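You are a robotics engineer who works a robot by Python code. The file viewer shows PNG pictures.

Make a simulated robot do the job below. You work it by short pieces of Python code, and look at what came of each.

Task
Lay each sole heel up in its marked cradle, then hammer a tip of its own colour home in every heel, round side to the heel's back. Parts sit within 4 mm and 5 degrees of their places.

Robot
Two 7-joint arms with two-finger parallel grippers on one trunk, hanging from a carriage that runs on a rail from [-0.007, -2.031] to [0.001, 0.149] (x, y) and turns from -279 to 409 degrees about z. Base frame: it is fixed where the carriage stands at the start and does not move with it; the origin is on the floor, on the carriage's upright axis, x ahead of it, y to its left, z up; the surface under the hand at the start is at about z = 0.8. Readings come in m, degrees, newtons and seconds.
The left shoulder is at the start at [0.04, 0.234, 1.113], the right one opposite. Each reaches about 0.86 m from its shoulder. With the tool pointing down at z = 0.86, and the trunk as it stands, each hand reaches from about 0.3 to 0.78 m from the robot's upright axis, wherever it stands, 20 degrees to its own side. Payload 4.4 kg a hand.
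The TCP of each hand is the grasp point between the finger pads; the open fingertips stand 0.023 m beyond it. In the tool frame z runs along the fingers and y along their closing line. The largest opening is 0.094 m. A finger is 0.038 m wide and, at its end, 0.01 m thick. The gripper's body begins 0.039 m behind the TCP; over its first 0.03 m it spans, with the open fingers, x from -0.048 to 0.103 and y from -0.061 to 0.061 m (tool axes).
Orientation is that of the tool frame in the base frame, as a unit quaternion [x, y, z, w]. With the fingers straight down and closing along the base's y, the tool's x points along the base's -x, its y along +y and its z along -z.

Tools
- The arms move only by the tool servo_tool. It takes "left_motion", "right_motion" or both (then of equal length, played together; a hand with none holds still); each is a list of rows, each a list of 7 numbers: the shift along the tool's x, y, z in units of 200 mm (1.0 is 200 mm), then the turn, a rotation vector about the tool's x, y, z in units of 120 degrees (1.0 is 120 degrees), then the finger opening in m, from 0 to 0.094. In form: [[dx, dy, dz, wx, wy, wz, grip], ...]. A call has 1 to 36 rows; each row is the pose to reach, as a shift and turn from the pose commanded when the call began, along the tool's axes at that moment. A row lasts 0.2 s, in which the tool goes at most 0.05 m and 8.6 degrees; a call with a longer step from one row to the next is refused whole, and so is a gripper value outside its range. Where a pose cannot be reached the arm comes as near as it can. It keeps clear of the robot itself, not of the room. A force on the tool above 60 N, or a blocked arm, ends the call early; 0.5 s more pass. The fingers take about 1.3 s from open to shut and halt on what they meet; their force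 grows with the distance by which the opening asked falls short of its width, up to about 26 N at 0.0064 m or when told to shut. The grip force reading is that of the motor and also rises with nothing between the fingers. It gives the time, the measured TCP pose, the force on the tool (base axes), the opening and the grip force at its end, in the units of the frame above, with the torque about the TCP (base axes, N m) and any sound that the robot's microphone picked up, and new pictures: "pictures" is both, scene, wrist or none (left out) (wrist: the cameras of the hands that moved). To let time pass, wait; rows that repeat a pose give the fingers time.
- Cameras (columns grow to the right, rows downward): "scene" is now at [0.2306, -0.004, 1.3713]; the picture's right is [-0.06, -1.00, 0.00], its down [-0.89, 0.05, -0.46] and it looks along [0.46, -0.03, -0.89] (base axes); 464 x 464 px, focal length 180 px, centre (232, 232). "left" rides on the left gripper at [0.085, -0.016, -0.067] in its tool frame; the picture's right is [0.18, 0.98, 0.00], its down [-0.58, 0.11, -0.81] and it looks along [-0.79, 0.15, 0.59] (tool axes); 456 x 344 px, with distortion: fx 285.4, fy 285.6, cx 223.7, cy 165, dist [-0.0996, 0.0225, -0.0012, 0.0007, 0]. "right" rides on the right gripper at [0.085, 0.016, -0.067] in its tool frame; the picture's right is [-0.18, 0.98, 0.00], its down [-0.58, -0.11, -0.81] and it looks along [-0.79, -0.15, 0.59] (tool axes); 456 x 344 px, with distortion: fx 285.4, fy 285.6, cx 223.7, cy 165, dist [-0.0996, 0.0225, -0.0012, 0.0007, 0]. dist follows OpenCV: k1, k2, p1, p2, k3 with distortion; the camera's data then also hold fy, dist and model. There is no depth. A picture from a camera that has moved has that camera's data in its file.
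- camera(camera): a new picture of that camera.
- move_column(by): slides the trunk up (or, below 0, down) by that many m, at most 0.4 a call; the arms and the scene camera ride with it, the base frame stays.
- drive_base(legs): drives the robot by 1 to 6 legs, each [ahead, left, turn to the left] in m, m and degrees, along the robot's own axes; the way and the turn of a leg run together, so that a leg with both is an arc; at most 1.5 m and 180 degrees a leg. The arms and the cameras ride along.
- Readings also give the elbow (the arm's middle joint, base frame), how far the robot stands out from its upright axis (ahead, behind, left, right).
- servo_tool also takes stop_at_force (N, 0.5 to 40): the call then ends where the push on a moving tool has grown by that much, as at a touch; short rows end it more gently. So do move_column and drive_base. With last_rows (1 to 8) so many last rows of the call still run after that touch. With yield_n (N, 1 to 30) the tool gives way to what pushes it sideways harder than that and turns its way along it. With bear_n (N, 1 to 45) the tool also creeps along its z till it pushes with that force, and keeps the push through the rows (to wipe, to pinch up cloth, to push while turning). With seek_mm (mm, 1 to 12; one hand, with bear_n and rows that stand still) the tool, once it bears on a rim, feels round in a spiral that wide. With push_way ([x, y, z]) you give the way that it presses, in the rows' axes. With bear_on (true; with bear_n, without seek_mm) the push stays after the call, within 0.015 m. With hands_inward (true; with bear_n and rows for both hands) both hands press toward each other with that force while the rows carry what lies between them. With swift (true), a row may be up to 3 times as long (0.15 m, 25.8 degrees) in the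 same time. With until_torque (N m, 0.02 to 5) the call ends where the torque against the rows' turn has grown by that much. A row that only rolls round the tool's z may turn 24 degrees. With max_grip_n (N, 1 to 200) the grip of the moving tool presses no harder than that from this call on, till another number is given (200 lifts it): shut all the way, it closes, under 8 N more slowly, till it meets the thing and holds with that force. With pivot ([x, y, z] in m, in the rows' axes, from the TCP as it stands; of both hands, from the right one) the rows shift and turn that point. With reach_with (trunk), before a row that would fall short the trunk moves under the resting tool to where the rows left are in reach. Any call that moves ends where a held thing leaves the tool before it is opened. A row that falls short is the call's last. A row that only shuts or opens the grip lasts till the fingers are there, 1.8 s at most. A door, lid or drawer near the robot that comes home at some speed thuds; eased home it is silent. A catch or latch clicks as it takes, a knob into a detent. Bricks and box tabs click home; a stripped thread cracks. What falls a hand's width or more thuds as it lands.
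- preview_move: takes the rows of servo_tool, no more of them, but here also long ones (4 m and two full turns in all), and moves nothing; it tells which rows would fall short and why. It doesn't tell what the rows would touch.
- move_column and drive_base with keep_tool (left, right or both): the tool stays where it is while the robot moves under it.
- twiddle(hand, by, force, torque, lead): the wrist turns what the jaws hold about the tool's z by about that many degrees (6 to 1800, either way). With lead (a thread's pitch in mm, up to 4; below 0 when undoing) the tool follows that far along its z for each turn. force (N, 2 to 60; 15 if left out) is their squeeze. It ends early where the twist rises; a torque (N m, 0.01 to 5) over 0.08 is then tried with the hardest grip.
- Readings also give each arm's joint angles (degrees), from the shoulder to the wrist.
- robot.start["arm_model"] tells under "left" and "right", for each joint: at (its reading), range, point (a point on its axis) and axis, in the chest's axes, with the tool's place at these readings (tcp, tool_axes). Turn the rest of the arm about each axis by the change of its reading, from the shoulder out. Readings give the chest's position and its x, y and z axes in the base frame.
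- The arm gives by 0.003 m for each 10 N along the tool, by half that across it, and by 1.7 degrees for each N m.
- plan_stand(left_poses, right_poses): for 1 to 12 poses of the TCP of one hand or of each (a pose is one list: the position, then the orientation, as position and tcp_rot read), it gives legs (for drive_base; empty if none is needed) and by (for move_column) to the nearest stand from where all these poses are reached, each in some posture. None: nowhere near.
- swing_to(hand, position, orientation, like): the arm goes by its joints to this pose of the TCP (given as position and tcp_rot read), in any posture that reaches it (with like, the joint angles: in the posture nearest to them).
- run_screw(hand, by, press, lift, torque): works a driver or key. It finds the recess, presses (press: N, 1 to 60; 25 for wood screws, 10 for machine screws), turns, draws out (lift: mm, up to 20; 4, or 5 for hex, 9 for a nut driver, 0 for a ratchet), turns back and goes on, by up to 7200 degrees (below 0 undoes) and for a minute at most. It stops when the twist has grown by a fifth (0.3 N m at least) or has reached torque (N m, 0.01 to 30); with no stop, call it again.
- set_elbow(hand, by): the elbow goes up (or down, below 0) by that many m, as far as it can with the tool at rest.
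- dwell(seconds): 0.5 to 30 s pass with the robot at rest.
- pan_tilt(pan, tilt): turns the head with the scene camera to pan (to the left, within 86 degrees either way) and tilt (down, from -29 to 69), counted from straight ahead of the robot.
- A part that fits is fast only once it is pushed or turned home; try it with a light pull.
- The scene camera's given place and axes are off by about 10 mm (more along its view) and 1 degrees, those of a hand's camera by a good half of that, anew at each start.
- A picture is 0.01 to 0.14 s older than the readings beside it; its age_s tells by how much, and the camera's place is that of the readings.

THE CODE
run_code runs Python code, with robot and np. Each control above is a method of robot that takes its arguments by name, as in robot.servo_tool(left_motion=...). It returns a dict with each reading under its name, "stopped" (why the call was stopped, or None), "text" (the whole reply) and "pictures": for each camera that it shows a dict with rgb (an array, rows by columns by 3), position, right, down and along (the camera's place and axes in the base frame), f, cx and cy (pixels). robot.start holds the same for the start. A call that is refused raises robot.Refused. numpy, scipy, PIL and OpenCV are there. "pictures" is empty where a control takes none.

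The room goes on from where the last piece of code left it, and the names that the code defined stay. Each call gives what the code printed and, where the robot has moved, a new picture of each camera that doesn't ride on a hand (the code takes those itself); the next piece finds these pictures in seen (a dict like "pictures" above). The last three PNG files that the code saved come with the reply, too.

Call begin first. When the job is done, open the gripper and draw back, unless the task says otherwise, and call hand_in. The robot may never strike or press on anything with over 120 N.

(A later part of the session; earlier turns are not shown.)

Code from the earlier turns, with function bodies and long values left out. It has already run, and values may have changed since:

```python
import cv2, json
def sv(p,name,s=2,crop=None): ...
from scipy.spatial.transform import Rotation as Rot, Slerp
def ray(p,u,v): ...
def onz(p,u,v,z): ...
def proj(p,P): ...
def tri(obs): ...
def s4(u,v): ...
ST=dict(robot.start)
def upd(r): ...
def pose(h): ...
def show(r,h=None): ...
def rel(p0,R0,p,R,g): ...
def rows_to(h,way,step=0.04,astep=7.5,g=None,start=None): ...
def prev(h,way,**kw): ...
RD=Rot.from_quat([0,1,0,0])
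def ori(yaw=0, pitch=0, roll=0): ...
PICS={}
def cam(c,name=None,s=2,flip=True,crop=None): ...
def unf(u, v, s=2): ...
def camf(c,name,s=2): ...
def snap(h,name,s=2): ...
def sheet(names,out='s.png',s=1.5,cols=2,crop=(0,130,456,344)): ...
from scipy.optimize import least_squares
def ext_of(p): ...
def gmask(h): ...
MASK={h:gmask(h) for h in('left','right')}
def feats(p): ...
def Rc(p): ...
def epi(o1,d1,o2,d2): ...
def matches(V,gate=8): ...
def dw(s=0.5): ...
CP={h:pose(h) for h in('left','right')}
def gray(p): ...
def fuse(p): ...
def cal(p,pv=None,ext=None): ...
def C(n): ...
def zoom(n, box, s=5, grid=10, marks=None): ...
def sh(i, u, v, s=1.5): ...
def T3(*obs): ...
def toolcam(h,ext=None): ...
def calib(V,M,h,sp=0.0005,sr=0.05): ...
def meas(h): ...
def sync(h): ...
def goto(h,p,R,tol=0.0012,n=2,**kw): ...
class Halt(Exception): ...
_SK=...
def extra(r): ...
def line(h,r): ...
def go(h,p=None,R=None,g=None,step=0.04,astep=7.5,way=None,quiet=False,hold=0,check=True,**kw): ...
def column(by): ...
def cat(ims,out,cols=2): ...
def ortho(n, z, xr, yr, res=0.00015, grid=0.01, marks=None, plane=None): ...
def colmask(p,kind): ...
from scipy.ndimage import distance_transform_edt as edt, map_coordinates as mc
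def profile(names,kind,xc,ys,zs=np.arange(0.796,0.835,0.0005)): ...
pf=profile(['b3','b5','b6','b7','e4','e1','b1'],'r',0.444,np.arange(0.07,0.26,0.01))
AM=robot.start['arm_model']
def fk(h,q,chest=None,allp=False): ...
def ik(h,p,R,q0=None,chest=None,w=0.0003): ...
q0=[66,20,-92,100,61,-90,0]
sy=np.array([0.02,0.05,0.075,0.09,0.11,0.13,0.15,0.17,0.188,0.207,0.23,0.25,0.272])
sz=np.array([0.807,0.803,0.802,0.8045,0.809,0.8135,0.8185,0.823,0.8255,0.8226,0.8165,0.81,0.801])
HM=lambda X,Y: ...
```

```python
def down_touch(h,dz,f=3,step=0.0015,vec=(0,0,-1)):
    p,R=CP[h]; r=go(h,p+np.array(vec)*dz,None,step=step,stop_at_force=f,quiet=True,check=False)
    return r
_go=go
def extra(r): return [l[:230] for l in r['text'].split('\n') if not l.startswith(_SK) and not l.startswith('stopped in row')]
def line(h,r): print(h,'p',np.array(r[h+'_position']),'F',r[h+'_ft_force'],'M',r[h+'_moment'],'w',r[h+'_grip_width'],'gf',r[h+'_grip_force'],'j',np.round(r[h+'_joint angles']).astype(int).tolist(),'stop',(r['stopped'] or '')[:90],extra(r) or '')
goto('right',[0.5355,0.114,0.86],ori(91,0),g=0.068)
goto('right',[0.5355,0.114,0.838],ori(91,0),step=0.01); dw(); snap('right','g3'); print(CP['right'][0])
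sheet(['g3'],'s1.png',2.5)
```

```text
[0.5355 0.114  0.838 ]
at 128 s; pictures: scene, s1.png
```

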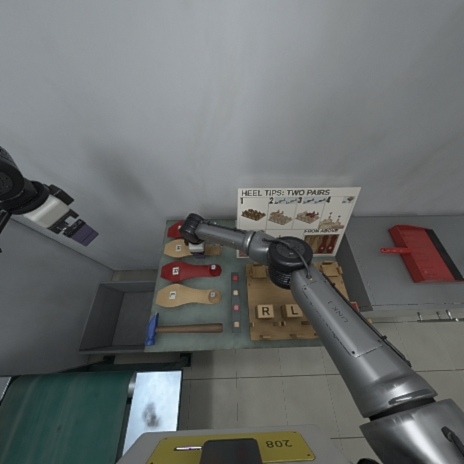

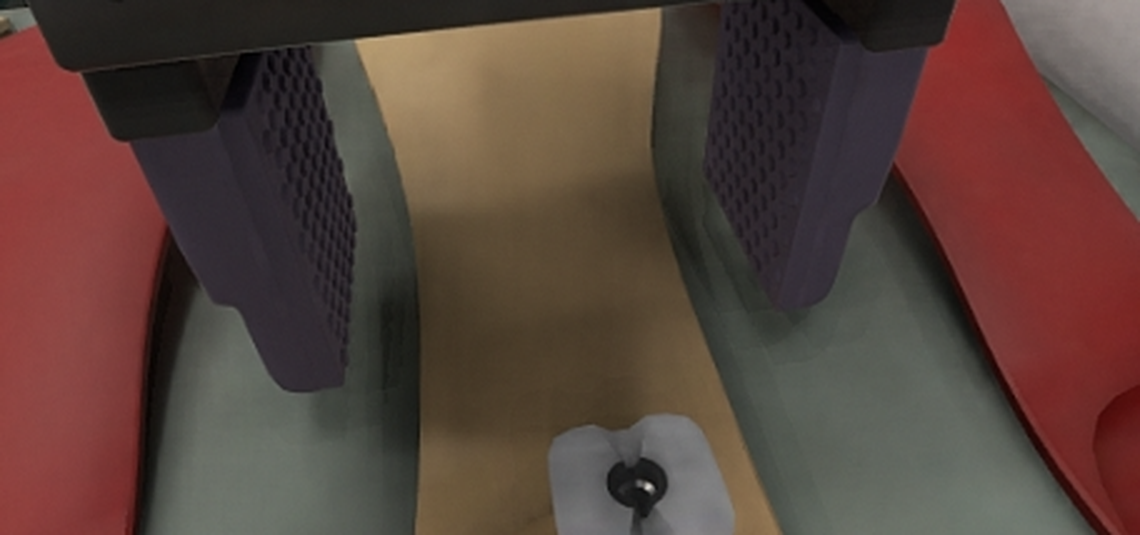

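```python
r=down_touch('right',0.022); pm,Rm=sync('right'); print(pm,(Rm*RD.inv()).as_euler('ZYX',degrees=True))
go('right',pm+[0,0,0.0015],None); dw(); snap('right','g4')
go('right',None,None,g=0.0,max_grip_n=22); dw(); snap('right','g5'); print(ST['right_grip_width'],ST['right_ft_force'],ST['right_moment'])
sheet(['g4','g5'],'s1.png',1.5)
```

```text
right p [0.5368 0.1161 0.8233] F [-0.6, 0.3, 0.8] M [-0.02, 0.01, 0.06] w 0.068 gf 0.1 j [64, -10, -96, 48, 71, -72, -29] stop stopped in row 12 (right hand): the force on the tool changed by as much as was asked; the 
[0.5383 0.1142 0.8226] [90.8355 -0.1098 -0.1799]
right p [0.5356 0.1143 0.8241] F [-0.1, 0.6, 0.1] M [-0.02, 0.02, 0.03] w 0.068 gf 0.1 j [64, -9, -96, 48, 71, -72, -29] stop  
right p [0.5356 0.1145 0.8242] F [-0.4, -1.0, 0.0] M [-0.02, 0.01, 0.03] w 0.0494 gf 20.3 j [64, -9, -96, 48, 71, -72, -29] stop  
0.0494 [0.6, 0.3, 0.7] [0.01, 0.01, -0.01]
at 135 s; pictures: scene, s1.png
```

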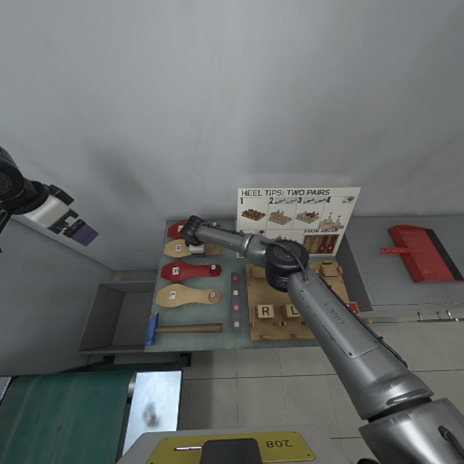

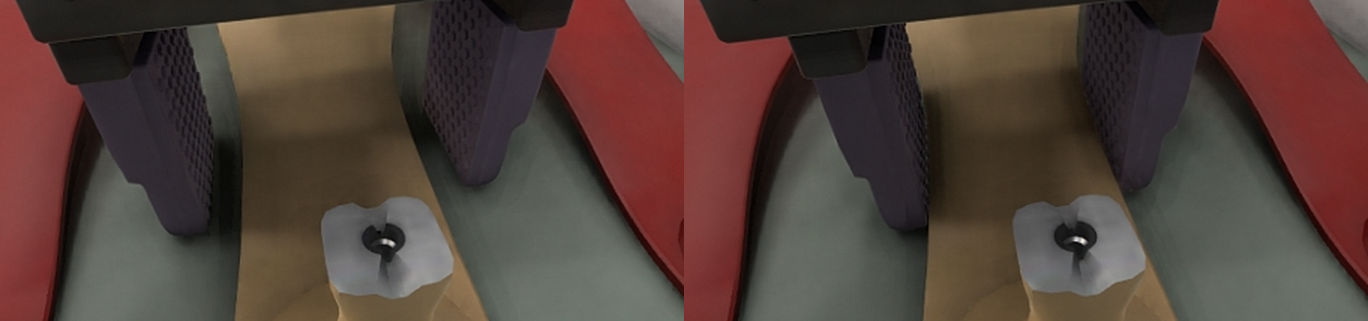

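```python
def inhand(n,uv,z):
    p=C(n); X=onz(p,*uv,z); return p['tR2'].inv().apply(X-p['tp2']),X
YC={'tR':-0.1212,'tL':-0.215,'rR':-0.3087,'rL':-0.4022}
hh,X=inhand('g5',sh(1,1076,238),0.849); print(hh,X)
Rg=PICS['g5']['tR2']
def place_pose(key,hh,Rg,ang,th=13,hole=(0.432,0.883)):
    R=Rot.from_euler('y',th,degrees=True)*Rot.from_euler('z',180-ang,degrees=True)*Rg
    return np.array([hole[0],YC[key],hole[1]])-R.apply(hh),R
Pp,Rp=place_pose('tR',hh,Rg,89.2); print(Pp,(Rp*RD.inv()).as_euler('ZYX',degrees=True))
go('right',[0.5356,0.114,0.86],None,step=0.01,hold=3)
go('right',way=[([0.52,0.114,0.97],None),([0.40,0.08,0.98],ori(110,0))],step=0.025,astep=5)
go('right',[Pp[0],Pp[1],0.97],Rp,step=0.025,astep=5); dw(); snap('right','h1'); sheet(['g5','h1'],'s1.png')
```

```text
[ 0.0581  0.0008 -0.0252] [0.536  0.0564 0.849 ]
[ 0.3697 -0.1216  0.8716] [-178.564   -13.1033   -0.6303]
right p [0.5335 0.1148 0.8609] F [-0.2, -0.3, -1.1] M [0.02, -0.02, 0.02] w 0.0494 gf 20.7 j [67, -7, -95, 56, 71, -76, -25] stop  
right p [0.3971 0.0807 0.9812] F [0.2, -0.5, -0.7] M [-0.05, -0.01, 0.01] w 0.0494 gf 20.0 j [75, 6, -93, 102, 75, -88, -14] stop  
right p [ 0.3676 -0.1192  0.9702] F [0.1, -0.5, -0.4] M [-0.04, 0.01, 0.02] w 0.0494 gf 20.4 j [76, 38, -97, 120, 86, -83, -98] stop
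at 143 s; pictures: scene, s1.png
```

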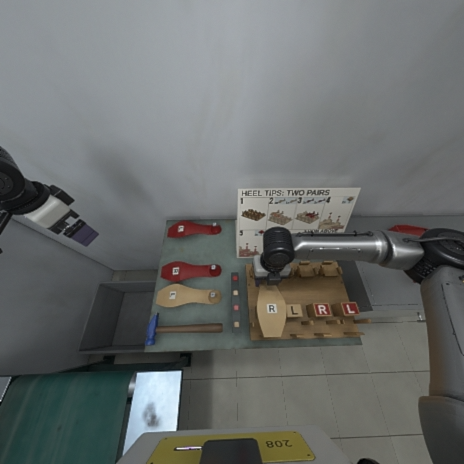

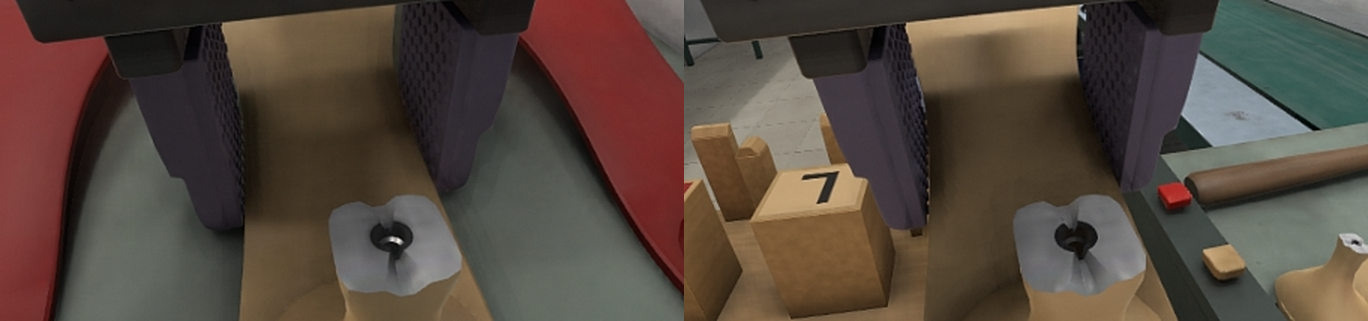

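```python
goto('right',Pp+[0,0,0.04],Rp,step=0.02)
goto('right',Pp+[0,0,0.018],Rp,step=0.01)
CP['left']=pose('left')
go('left',way=[([0.40,0.25,1.05],ori(-60,0)),([0.31,0.07,0.96],ori(-90,10))]); dw(); snap('left','L1')
p=PICS['L1']; print(ext_of(p)[0])
sheet(['L1'],'s1.png',3,crop=(0,110,456,344))
sv(robot.camera(camera='scene')['pictures']['scene'],'s2.png',8,(230,240,330,350))
```

```text
left p [0.3085 0.0679 0.9606] F [0.4, 0.9, -0.3] M [-0.05, 0.03, -0.04] w 0.0938 gf 0.0 j [59, 35, -86, 134, 61, -87, 7] stop  
[ 0.086  -0.0154 -0.0675]
at 152 s; pictures: scene, s1.png, s2.png
```

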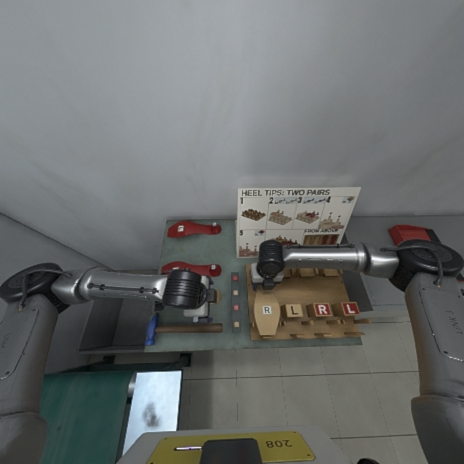

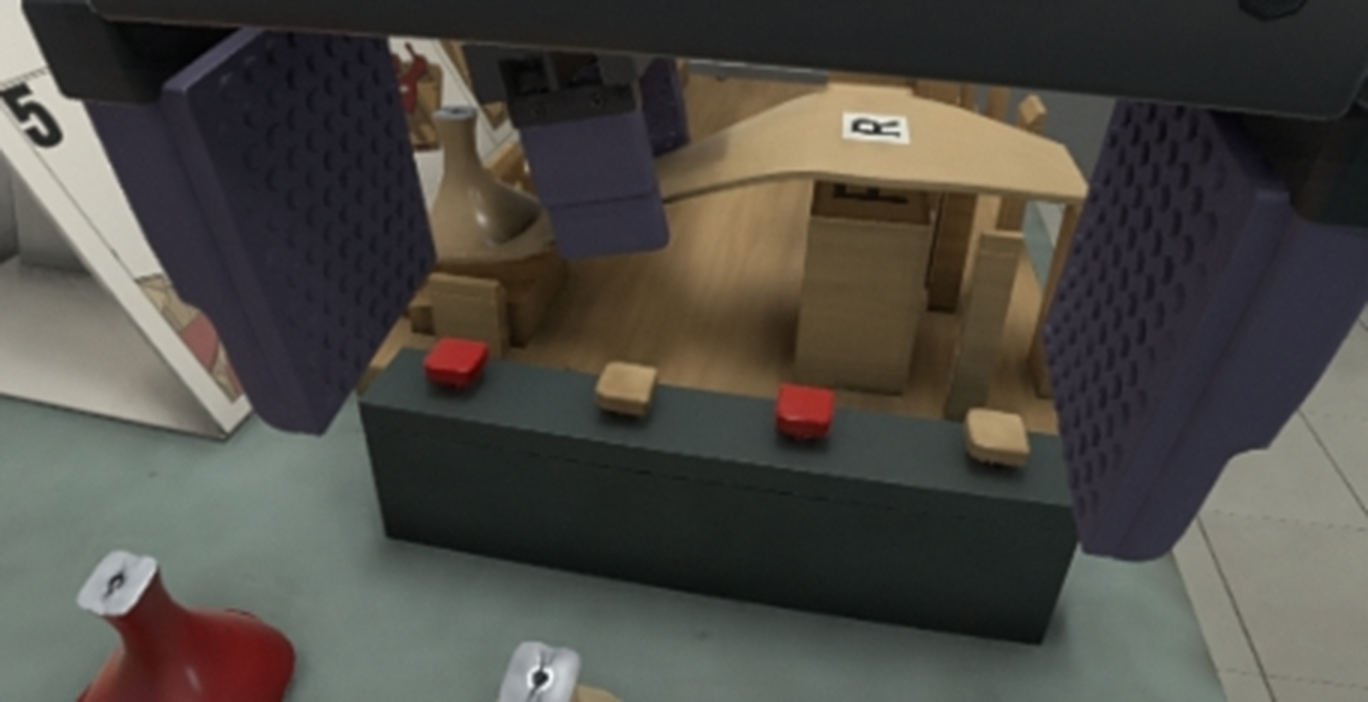

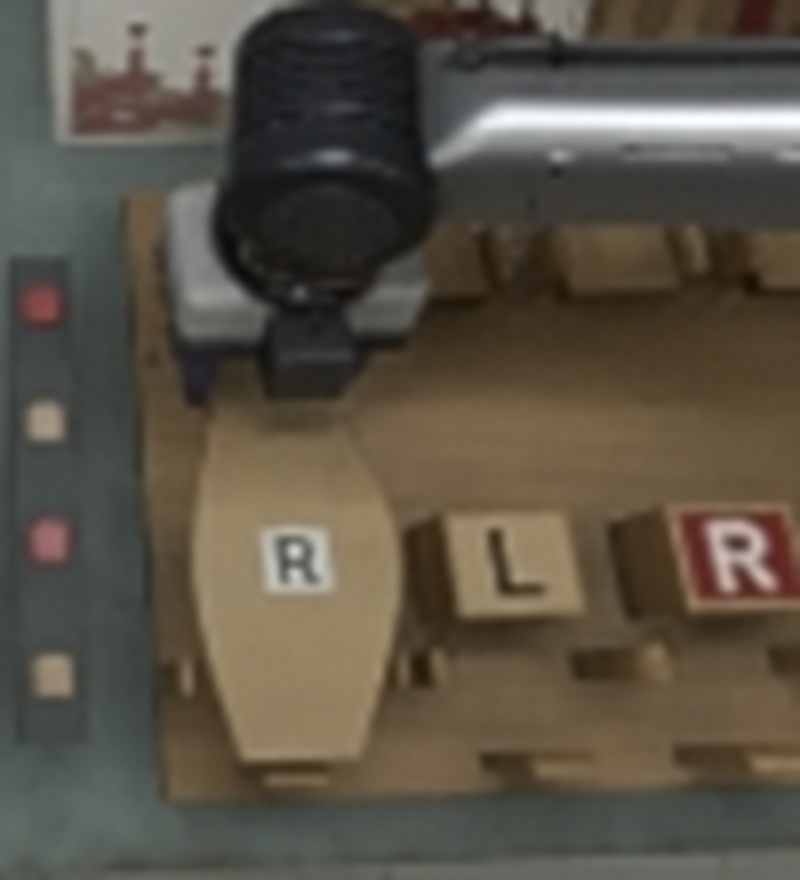

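```python
goto('right',Pp+[0,0,0.012],Rp,step=0.005,tol=0.0008)
r=down_touch('right',0.018,f=3,step=0.001); pm,Rm=sync('right'); print((pm-Pp)*1e3,(Rm*Rp.inv()).as_rotvec(degrees=True),ST['right_ft_force'],ST['right_moment'])
snap('left','L2'); sheet(['L2'],'s1.png',3,crop=(0,110,456,344))
sv(robot.camera(camera='scene')['pictures']['scene'],'s2.png',8,(230,240,330,350))
```

```text
right p [ 0.3706 -0.1212  0.8722] F [-0.2, -0.2, 0.2] M [-0.01, -0.07, -0.05] w 0.0494 gf 20.4 j [68, 35, -102, 112, 76, -76, -102] stop stopped in row 14 (right hand): the force on the tool changed by as much as was asked; the 
[0.6508 1.1153 0.8767] [-0.2387 -0.1881 -0.3253] [-0.7, 0.0, 0.0] [0.0, -0.04, -0.03]
at 159 s; pictures: scene, s1.png, s2.png
```

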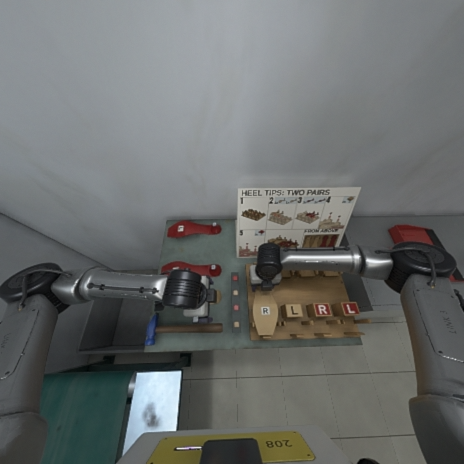

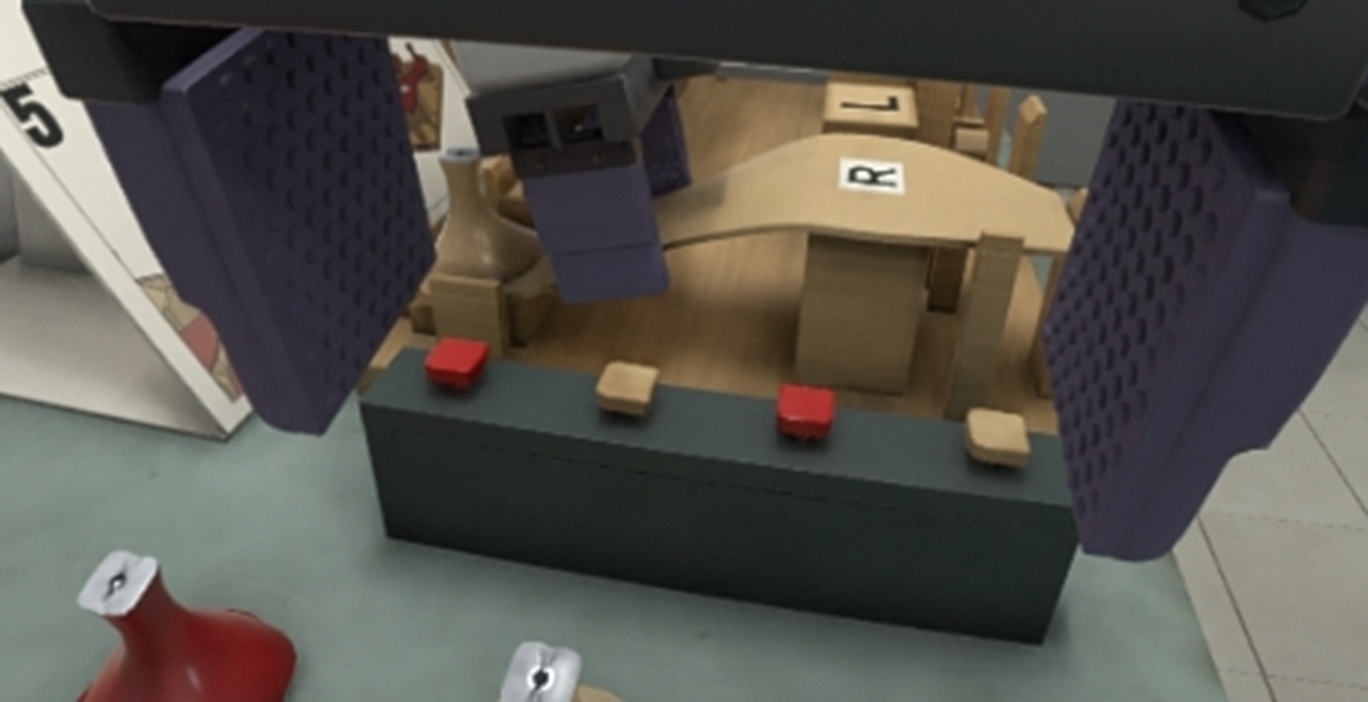

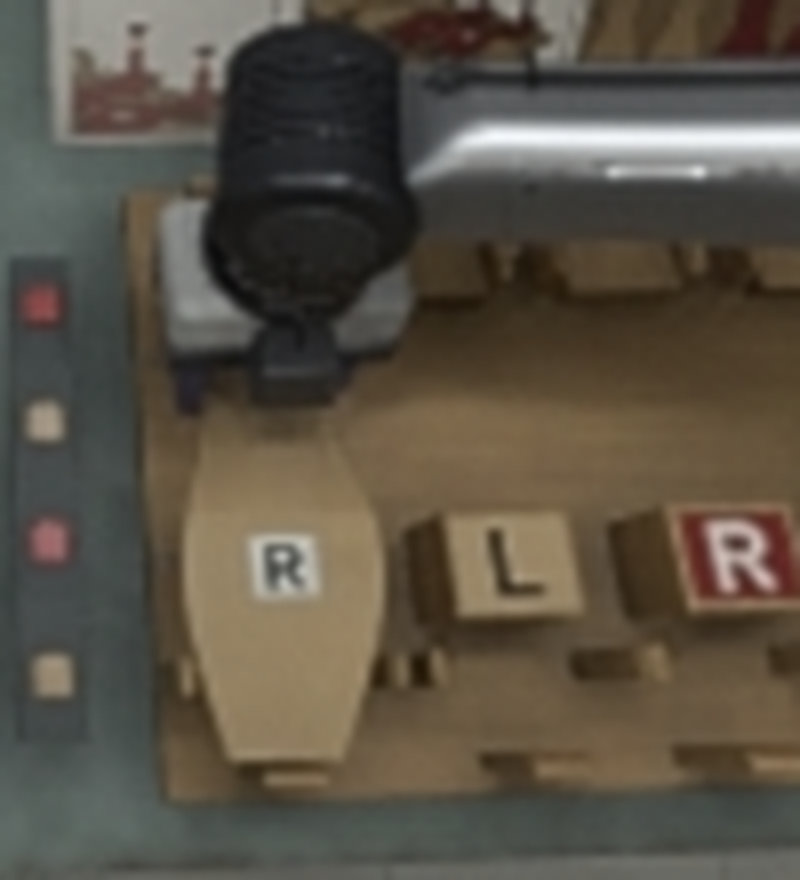

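```python
go('right',None,None,g=0.066); dw(); snap('right','h2')
go('right',CP['right'][0]+[-0.005,0,0.07],None,step=0.02,quiet=True); dw(); snap('right','h3'); snap('left','L3')
go('right',[0.30,-0.125,0.97],ori(180,-15)); dw(); snap('right','h4')
sheet(['h1','h2','h3','h4'],'s1.png'); sheet(['L3'],'s2.png',3,crop=(0,110,456,344))
ortho('h4',0.889,(0.17,0.33),(-0.19,-0.06),0.0002).save('s3.png')
```

```text
right p [ 0.3706 -0.1215  0.8725] F [-0.2, -0.4, 0.3] M [-0.03, 0.0, 0.02] w 0.0655 gf 0.0 j [68, 35, -102, 112, 77, -76, -102] stop  
right p [ 0.3027 -0.1256  0.9687] F [-0.1, 0.6, -0.1] M [-0.03, 0.0, 0.02] w 0.0655 gf 0.1 j [73, 38, -104, 144, 48, -91, -72] stop
at 164 s; pictures: scene, s1.png, s2.png, s3.png
```

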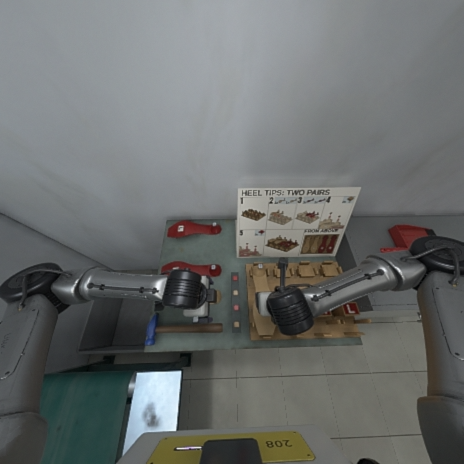

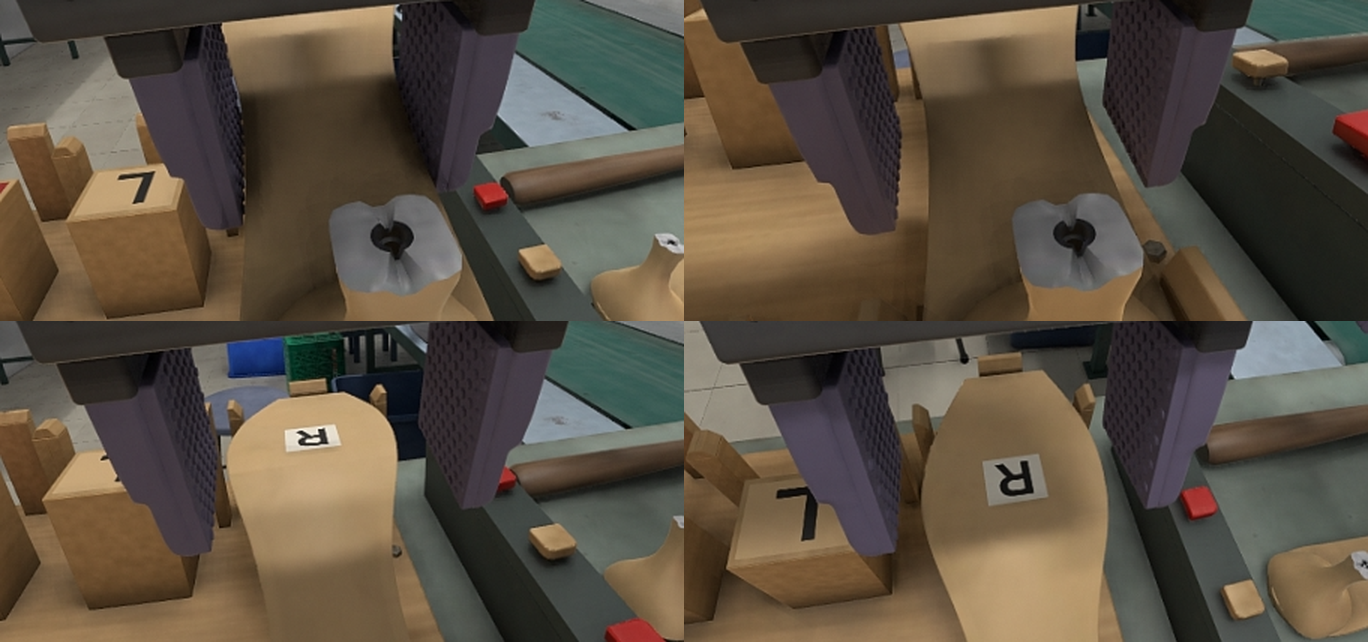

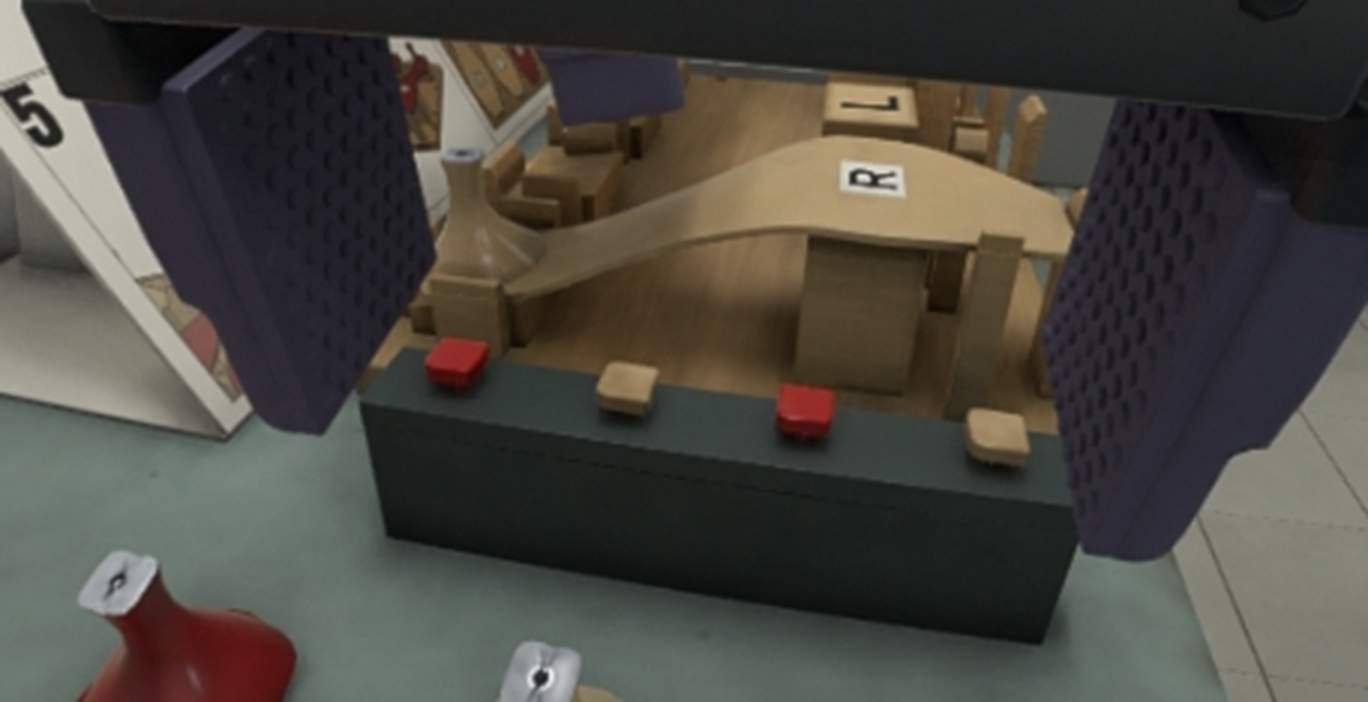

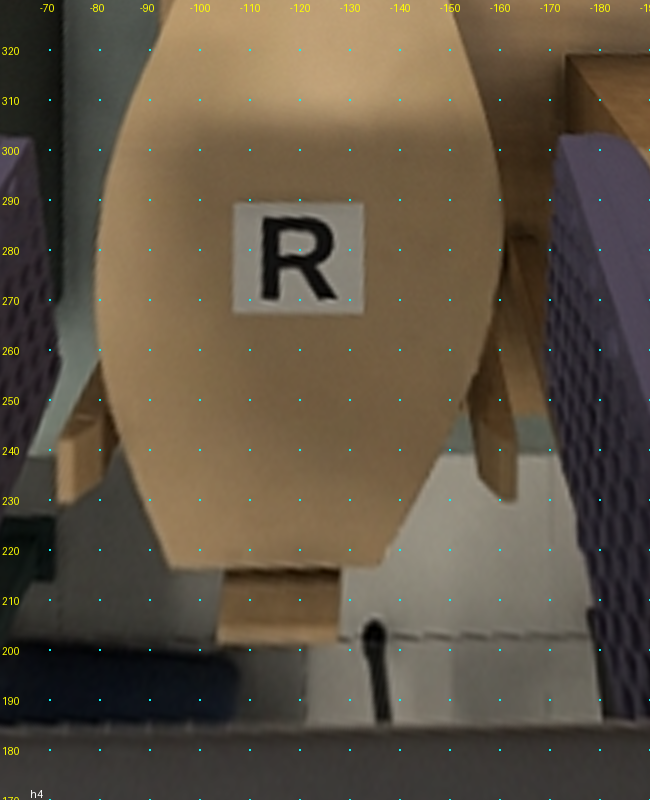

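```python
LPARK=([0.42,0.36,1.08],ori(-60,0))
go('left',way=[([0.33,0.20,1.02],None),LPARK],quiet=True)
go('right',way=[([0.36,-0.05,0.98],ori(150,0)),([0.345,0.085,0.95],ori(90,-12))],g=0.094,quiet=True); dw(); snap('right','g6')
go('right',[0.444,0.085,0.95],ori(90,-12),quiet=True); dw(); snap('right','g7')
cat([ortho('g6',0,(0.29,0.40),(0.01,0.28),0.00025,plane=HM),ortho('g7',0,(0.39,0.50),(0.01,0.28),0.00025,plane=HM)],'s1.png',1)
```

```text
at 171 s; pictures: scene, s1.png
```

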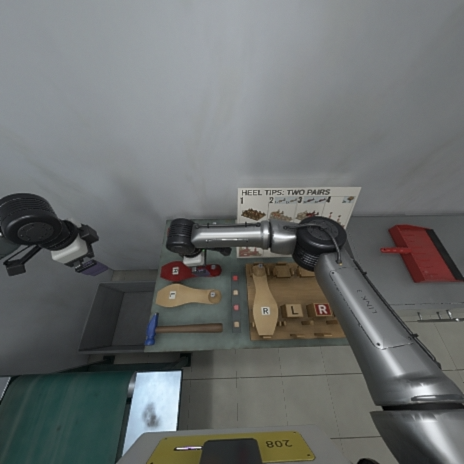

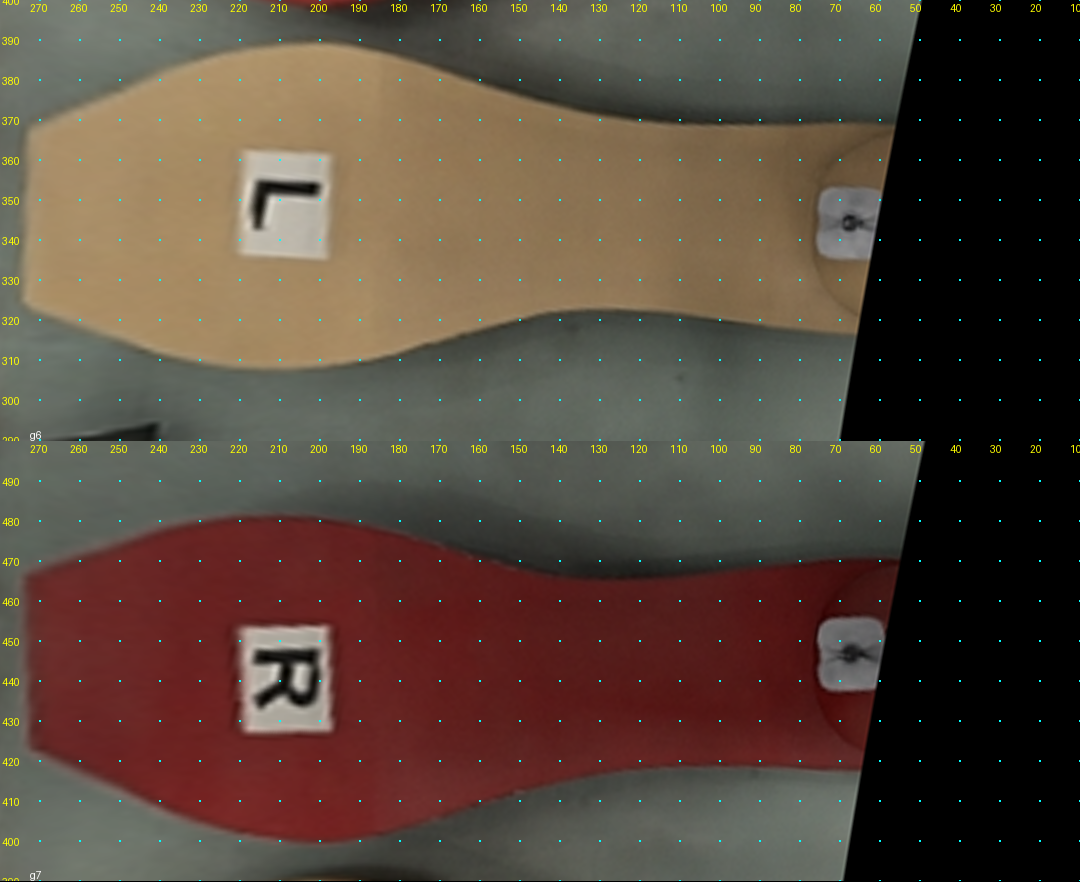

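```python
def pick_sole(x,yaw,tag,y=0.1145,g=0.068):
    goto('right',[x,y,0.87],ori(yaw,0),g=g,step=0.025)
    goto('right',[x,y,0.836],ori(yaw,0),step=0.01,tol=0.001)
    r=down_touch('right',0.018); pm,Rm=sync('right'); print(pm,(Rm*RD.inv()).as_euler('ZYX',degrees=True))
    assert abs(pm[2]-0.823)<0.003
    go('right',pm+[0,0,0.0015],None,quiet=True); dw(); snap('right',tag+'a')
    go('right',None,None,g=0.0,max_grip_n=22); dw(); snap('right',tag+'b')
    sheet([tag+'a',tag+'b'],'s1.png',1.5)
go('right',[0.3457,0.1145,0.93],ori(86,0),quiet=True)
pick_sole(0.3457,86.0,'tL')
```

```text
right p [0.3462 0.1169 0.8233] F [-0.8, 0.3, 0.4] M [0.0, 0.01, 0.01] w 0.0682 gf 0.6 j [58, 0, -101, 90, 57, -80, 10] stop stopped in row 11 (right hand): the force on the tool changed by as much as was asked; the 
[0.3464 0.1166 0.8225] [86.2147 -0.1134  0.0528]
right p [0.3458 0.1165 0.8241] F [0.3, 0.2, -0.4] M [0.03, 0.0, -0.01] w 0.0499 gf 20.4 j [58, 0, -101, 90, 57, -81, 10] stop
at 185 s; pictures: scene, s1.png
```

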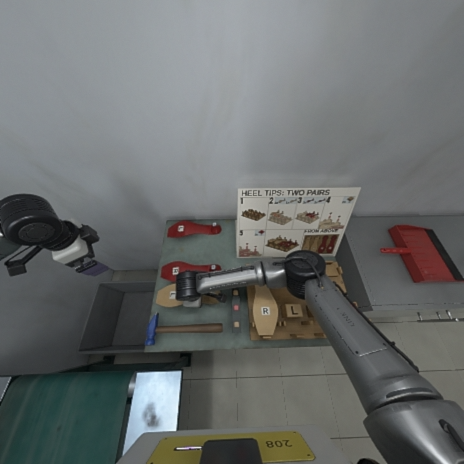

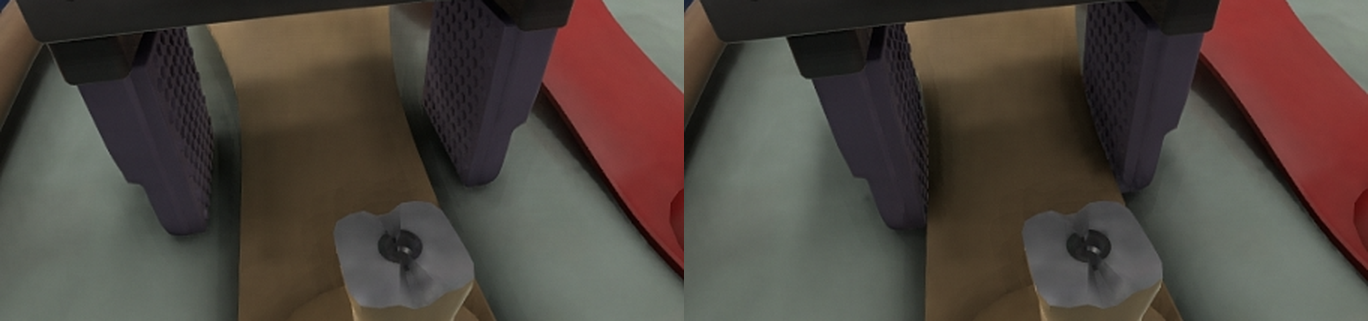

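```python
def scz(out='s2.png',box=(230,240,380,350),s=7):
    p=robot.camera(camera='scene')['pictures']['scene']; sv(p,out,s,box); return p
def carry_sole(key,uv,ang):
    global Pp,Rp
    hh,X=inhand(key+'b',uv,0.849); print(hh,X)
    Pp,Rp=place_pose(key,hh,PICS[key+'b']['tR2'],ang); print(Pp,(Rp*RD.inv()).as_euler('ZYX',degrees=True))
    p0=CP['right'][0]
    go('right',[p0[0],p0[1],0.86],None,step=0.01,hold=2,quiet=True)
    go('right',way=[([min(p0[0],0.56),p0[1],0.97],None),([0.38,0.07,0.98],ori(110,0))],step=0.025,astep=5,quiet=True)
    go('right',[Pp[0],Pp[1],0.97],Rp,step=0.025,astep=5,quiet=True)
    goto('right',Pp+[0,0,0.04],Rp,step=0.02)
    goto('right',Pp+[0,0,0.016],Rp,step=0.01,tol=0.0008); dw(); snap('right',key+'c'); sheet([key+'b',key+'c'],'s1.png'); scz()
carry_sole('tL',sh(1,1089,246),87.6)
```

```text
[ 0.0592 -0.0005 -0.0248] [0.3424 0.0576 0.849 ]
[ 0.3687 -0.214   0.8722] [178.6063 -13.0438   0.2365]
at 199 s; pictures: scene, s1.png, s2.png
```

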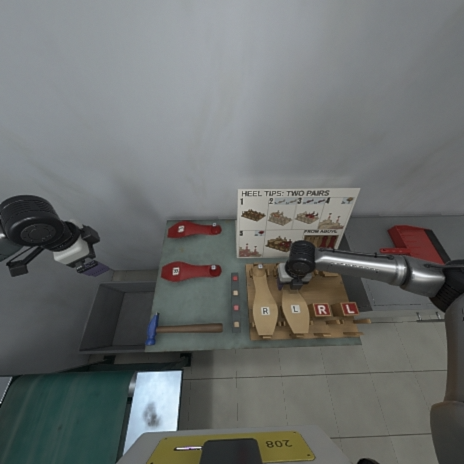

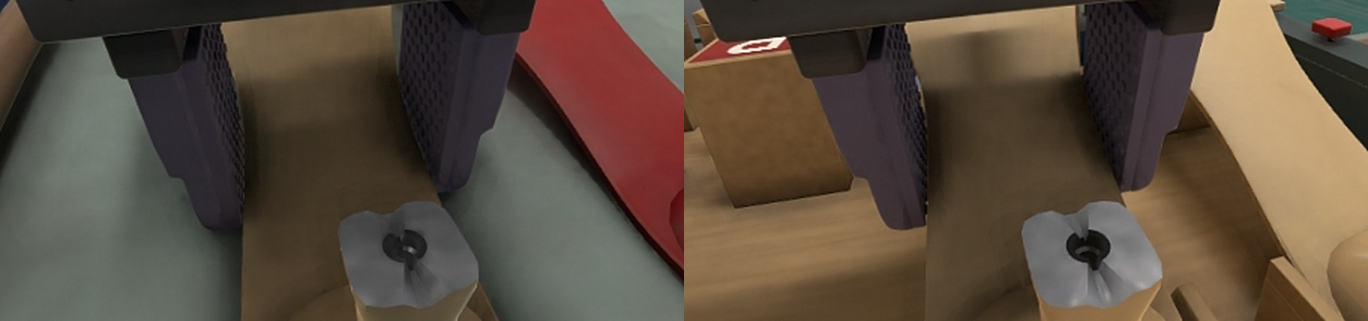

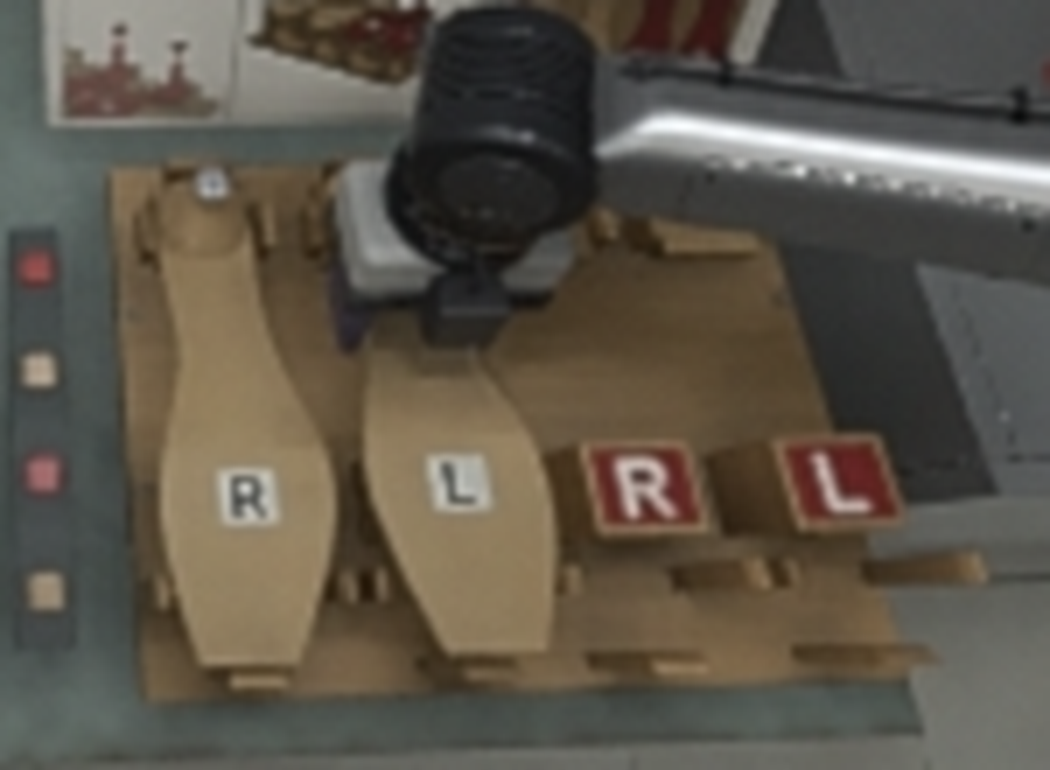

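```python
def seat_sole(key):
    goto('right',Pp+[0,0,0.009],Rp,step=0.004,tol=0.0008)
    r=down_touch('right',0.015,f=3,step=0.001); pm,Rm=sync('right'); print((pm-Pp)*1e3,(Rm*Rp.inv()).as_rotvec(degrees=True),ST['right_ft_force'],ST['right_moment'])
    if abs(pm[2]-Pp[2])>0.0025: print('not seated'); scz(); return
    go('right',None,None,g=0.066,quiet=True); dw(); snap('right',key+'d')
    go('right',CP['right'][0]+[-0.005,0,0.07],None,step=0.02,quiet=True)
    go('right',[0.315,Pp[1],0.97],ori(180,-10),quiet=True); dw(); snap('right',key+'e')
    sheet([key+'c',key+'d'],'s1.png'); y=YC[key]
    ortho(key+'e',0.889,(0.17,0.33),(y-0.065,y+0.065),0.0002).save('s3.png')
seat_sole('tL')
```

```text
right p [ 0.369  -0.2123  0.8811] F [-0.3, -0.3, -1.1] M [0.0, 0.0, 0.02] w 0.0499 gf 20.5 j [66, 49, -100, 115, 76, -77, -110] stop stopped in row 3 (right hand): the force on the tool changed by as much as was asked; the  
[0.495  1.4425 8.7241] [-0.2507  0.0897 -0.079 ] [0.0, -0.2, -0.7] [0.0, 0.0, -0.01]
not seated
at 203 s; pictures: scene, s2.png
```

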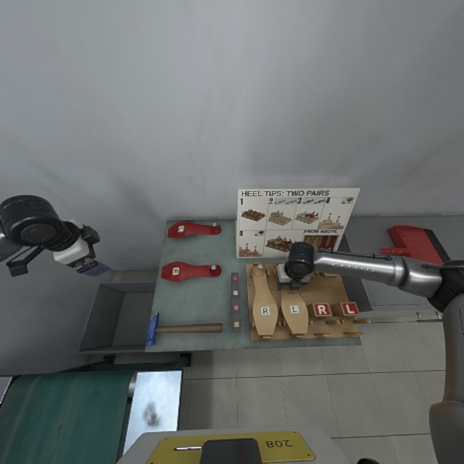

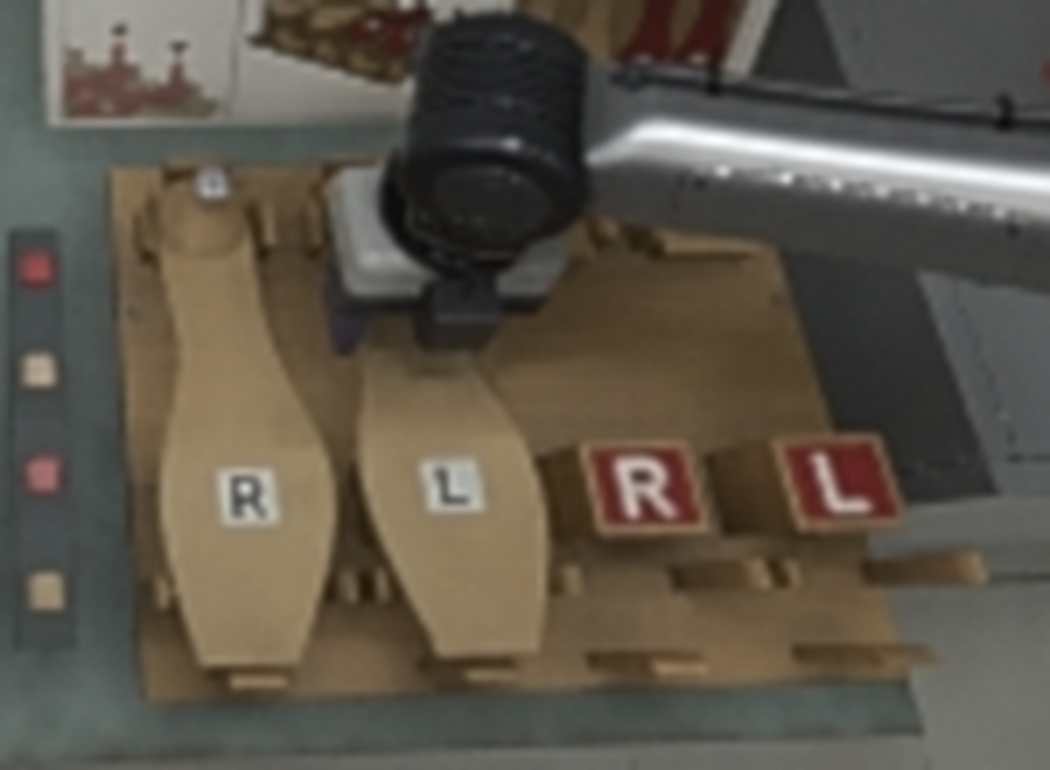

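```python
go('right',Pp+[0,-0.0003,0.011],Rp,quiet=True); pm,Rm=sync('right'); print((pm-Pp)*1e3)
r=down_touch('right',0.016,f=3,step=0.001); pm,Rm=sync('right'); print((pm-Pp)*1e3,(Rm*Rp.inv()).as_rotvec(degrees=True),ST['right_ft_force'],ST['right_moment'])
snap('right','tmp2'); sheet(['tLc','tmp2'],'s1.png')
```

```text
[-0.9127 -1.7264 11.2619]
right p [ 0.3678 -0.2152  0.8717] F [-0.3, 0.4, 0.0] M [0.0, 0.0, -0.01] w 0.0499 gf 20.2 j [65, 49, -100, 115, 75, -76, -110] stop stopped in row 14 (right hand): the force on the tool changed by as much as was asked; the 
[-0.3869 -1.2018  0.0018] [ 0.1143 -0.2994 -0.1487] [0.8, 0.1, -0.8] [0.01, 0.0, 0.0]
at 208 s; pictures: scene, s1.png
```

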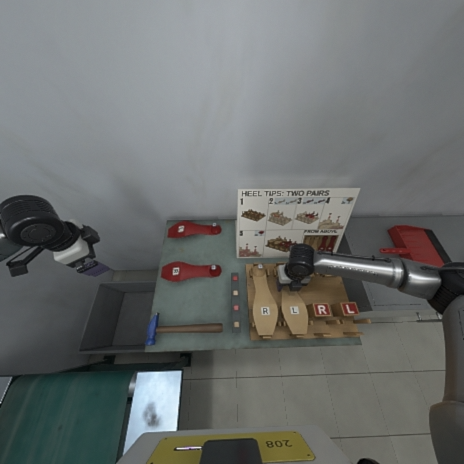

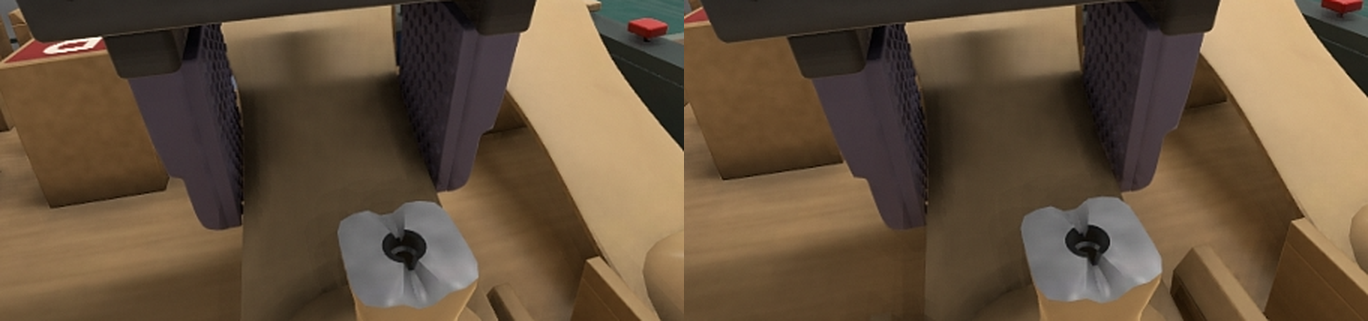

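```python
def release_sole(key):
    go('right',None,None,g=0.066,quiet=True); dw(); snap('right',key+'d')
    go('right',CP['right'][0]+[-0.005,0,0.07],None,step=0.02,quiet=True)
    go('right',[0.32,Pp[1],0.97],ori(180,-10),quiet=True); dw(); snap('right',key+'e')
    sheet([key+'d',key+'e'],'s1.png'); y=YC[key]
    ortho(key+'e',0.889,(0.17,0.33),(y-0.065,y+0.065),0.0002).save('s3.png')
release_sole('tL')
```

```text
at 212 s; pictures: scene, s1.png, s3.png
```

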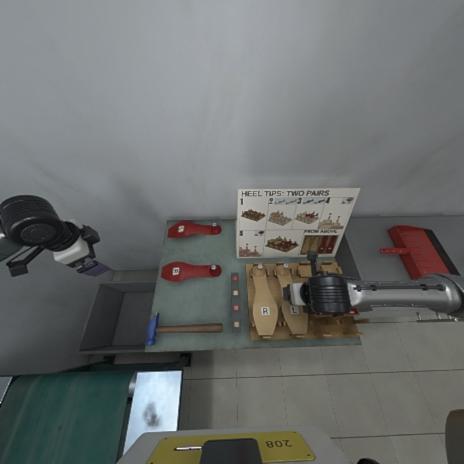

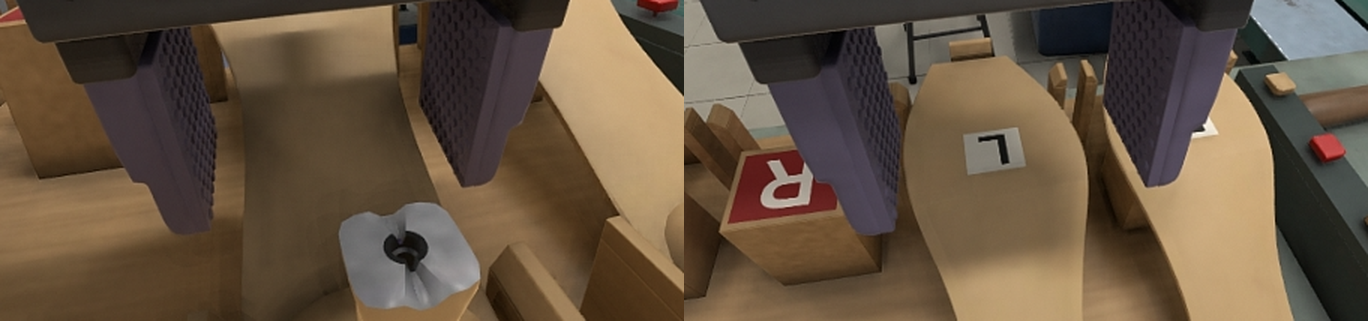

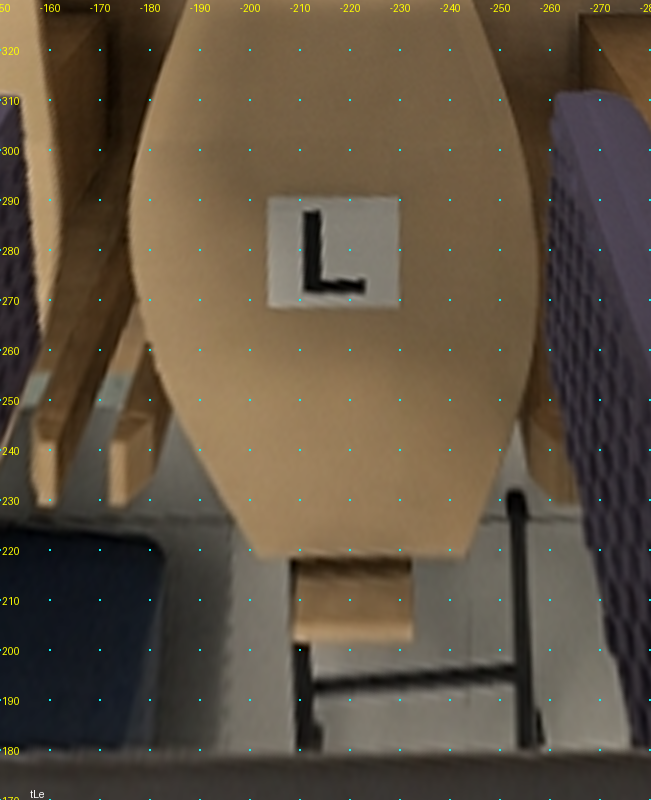

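```python
go('right',way=[([0.36,-0.05,0.98],ori(150,0)),([0.43,0.10,0.97],ori(93,0))],quiet=True)
go('right',[0.4423,0.1145,0.92],ori(93.1,0),quiet=True)
pick_sole(0.4423,93.1,'rR')
```

```text
right p [0.4429 0.1134 0.8236] F [-0.1, 1.0, 0.0] M [-0.02, 0.0, -0.01] w 0.068 gf 0.0 j [55, -2, -90, 73, 56, -82, -16] stop stopped in row 12 (right hand): the force on the tool changed by as much as was asked; the 
[0.4433 0.1136 0.8235] [93.0714 -0.1141  0.1381]
right p [0.4435 0.1148 0.8252] F [-1.4, 0.1, -0.5] M [0.0, 0.01, 0.02] w 0.0498 gf 20.3 j [55, -2, -89, 73, 56, -82, -16] stop
at 229 s; pictures: scene, s1.png
```

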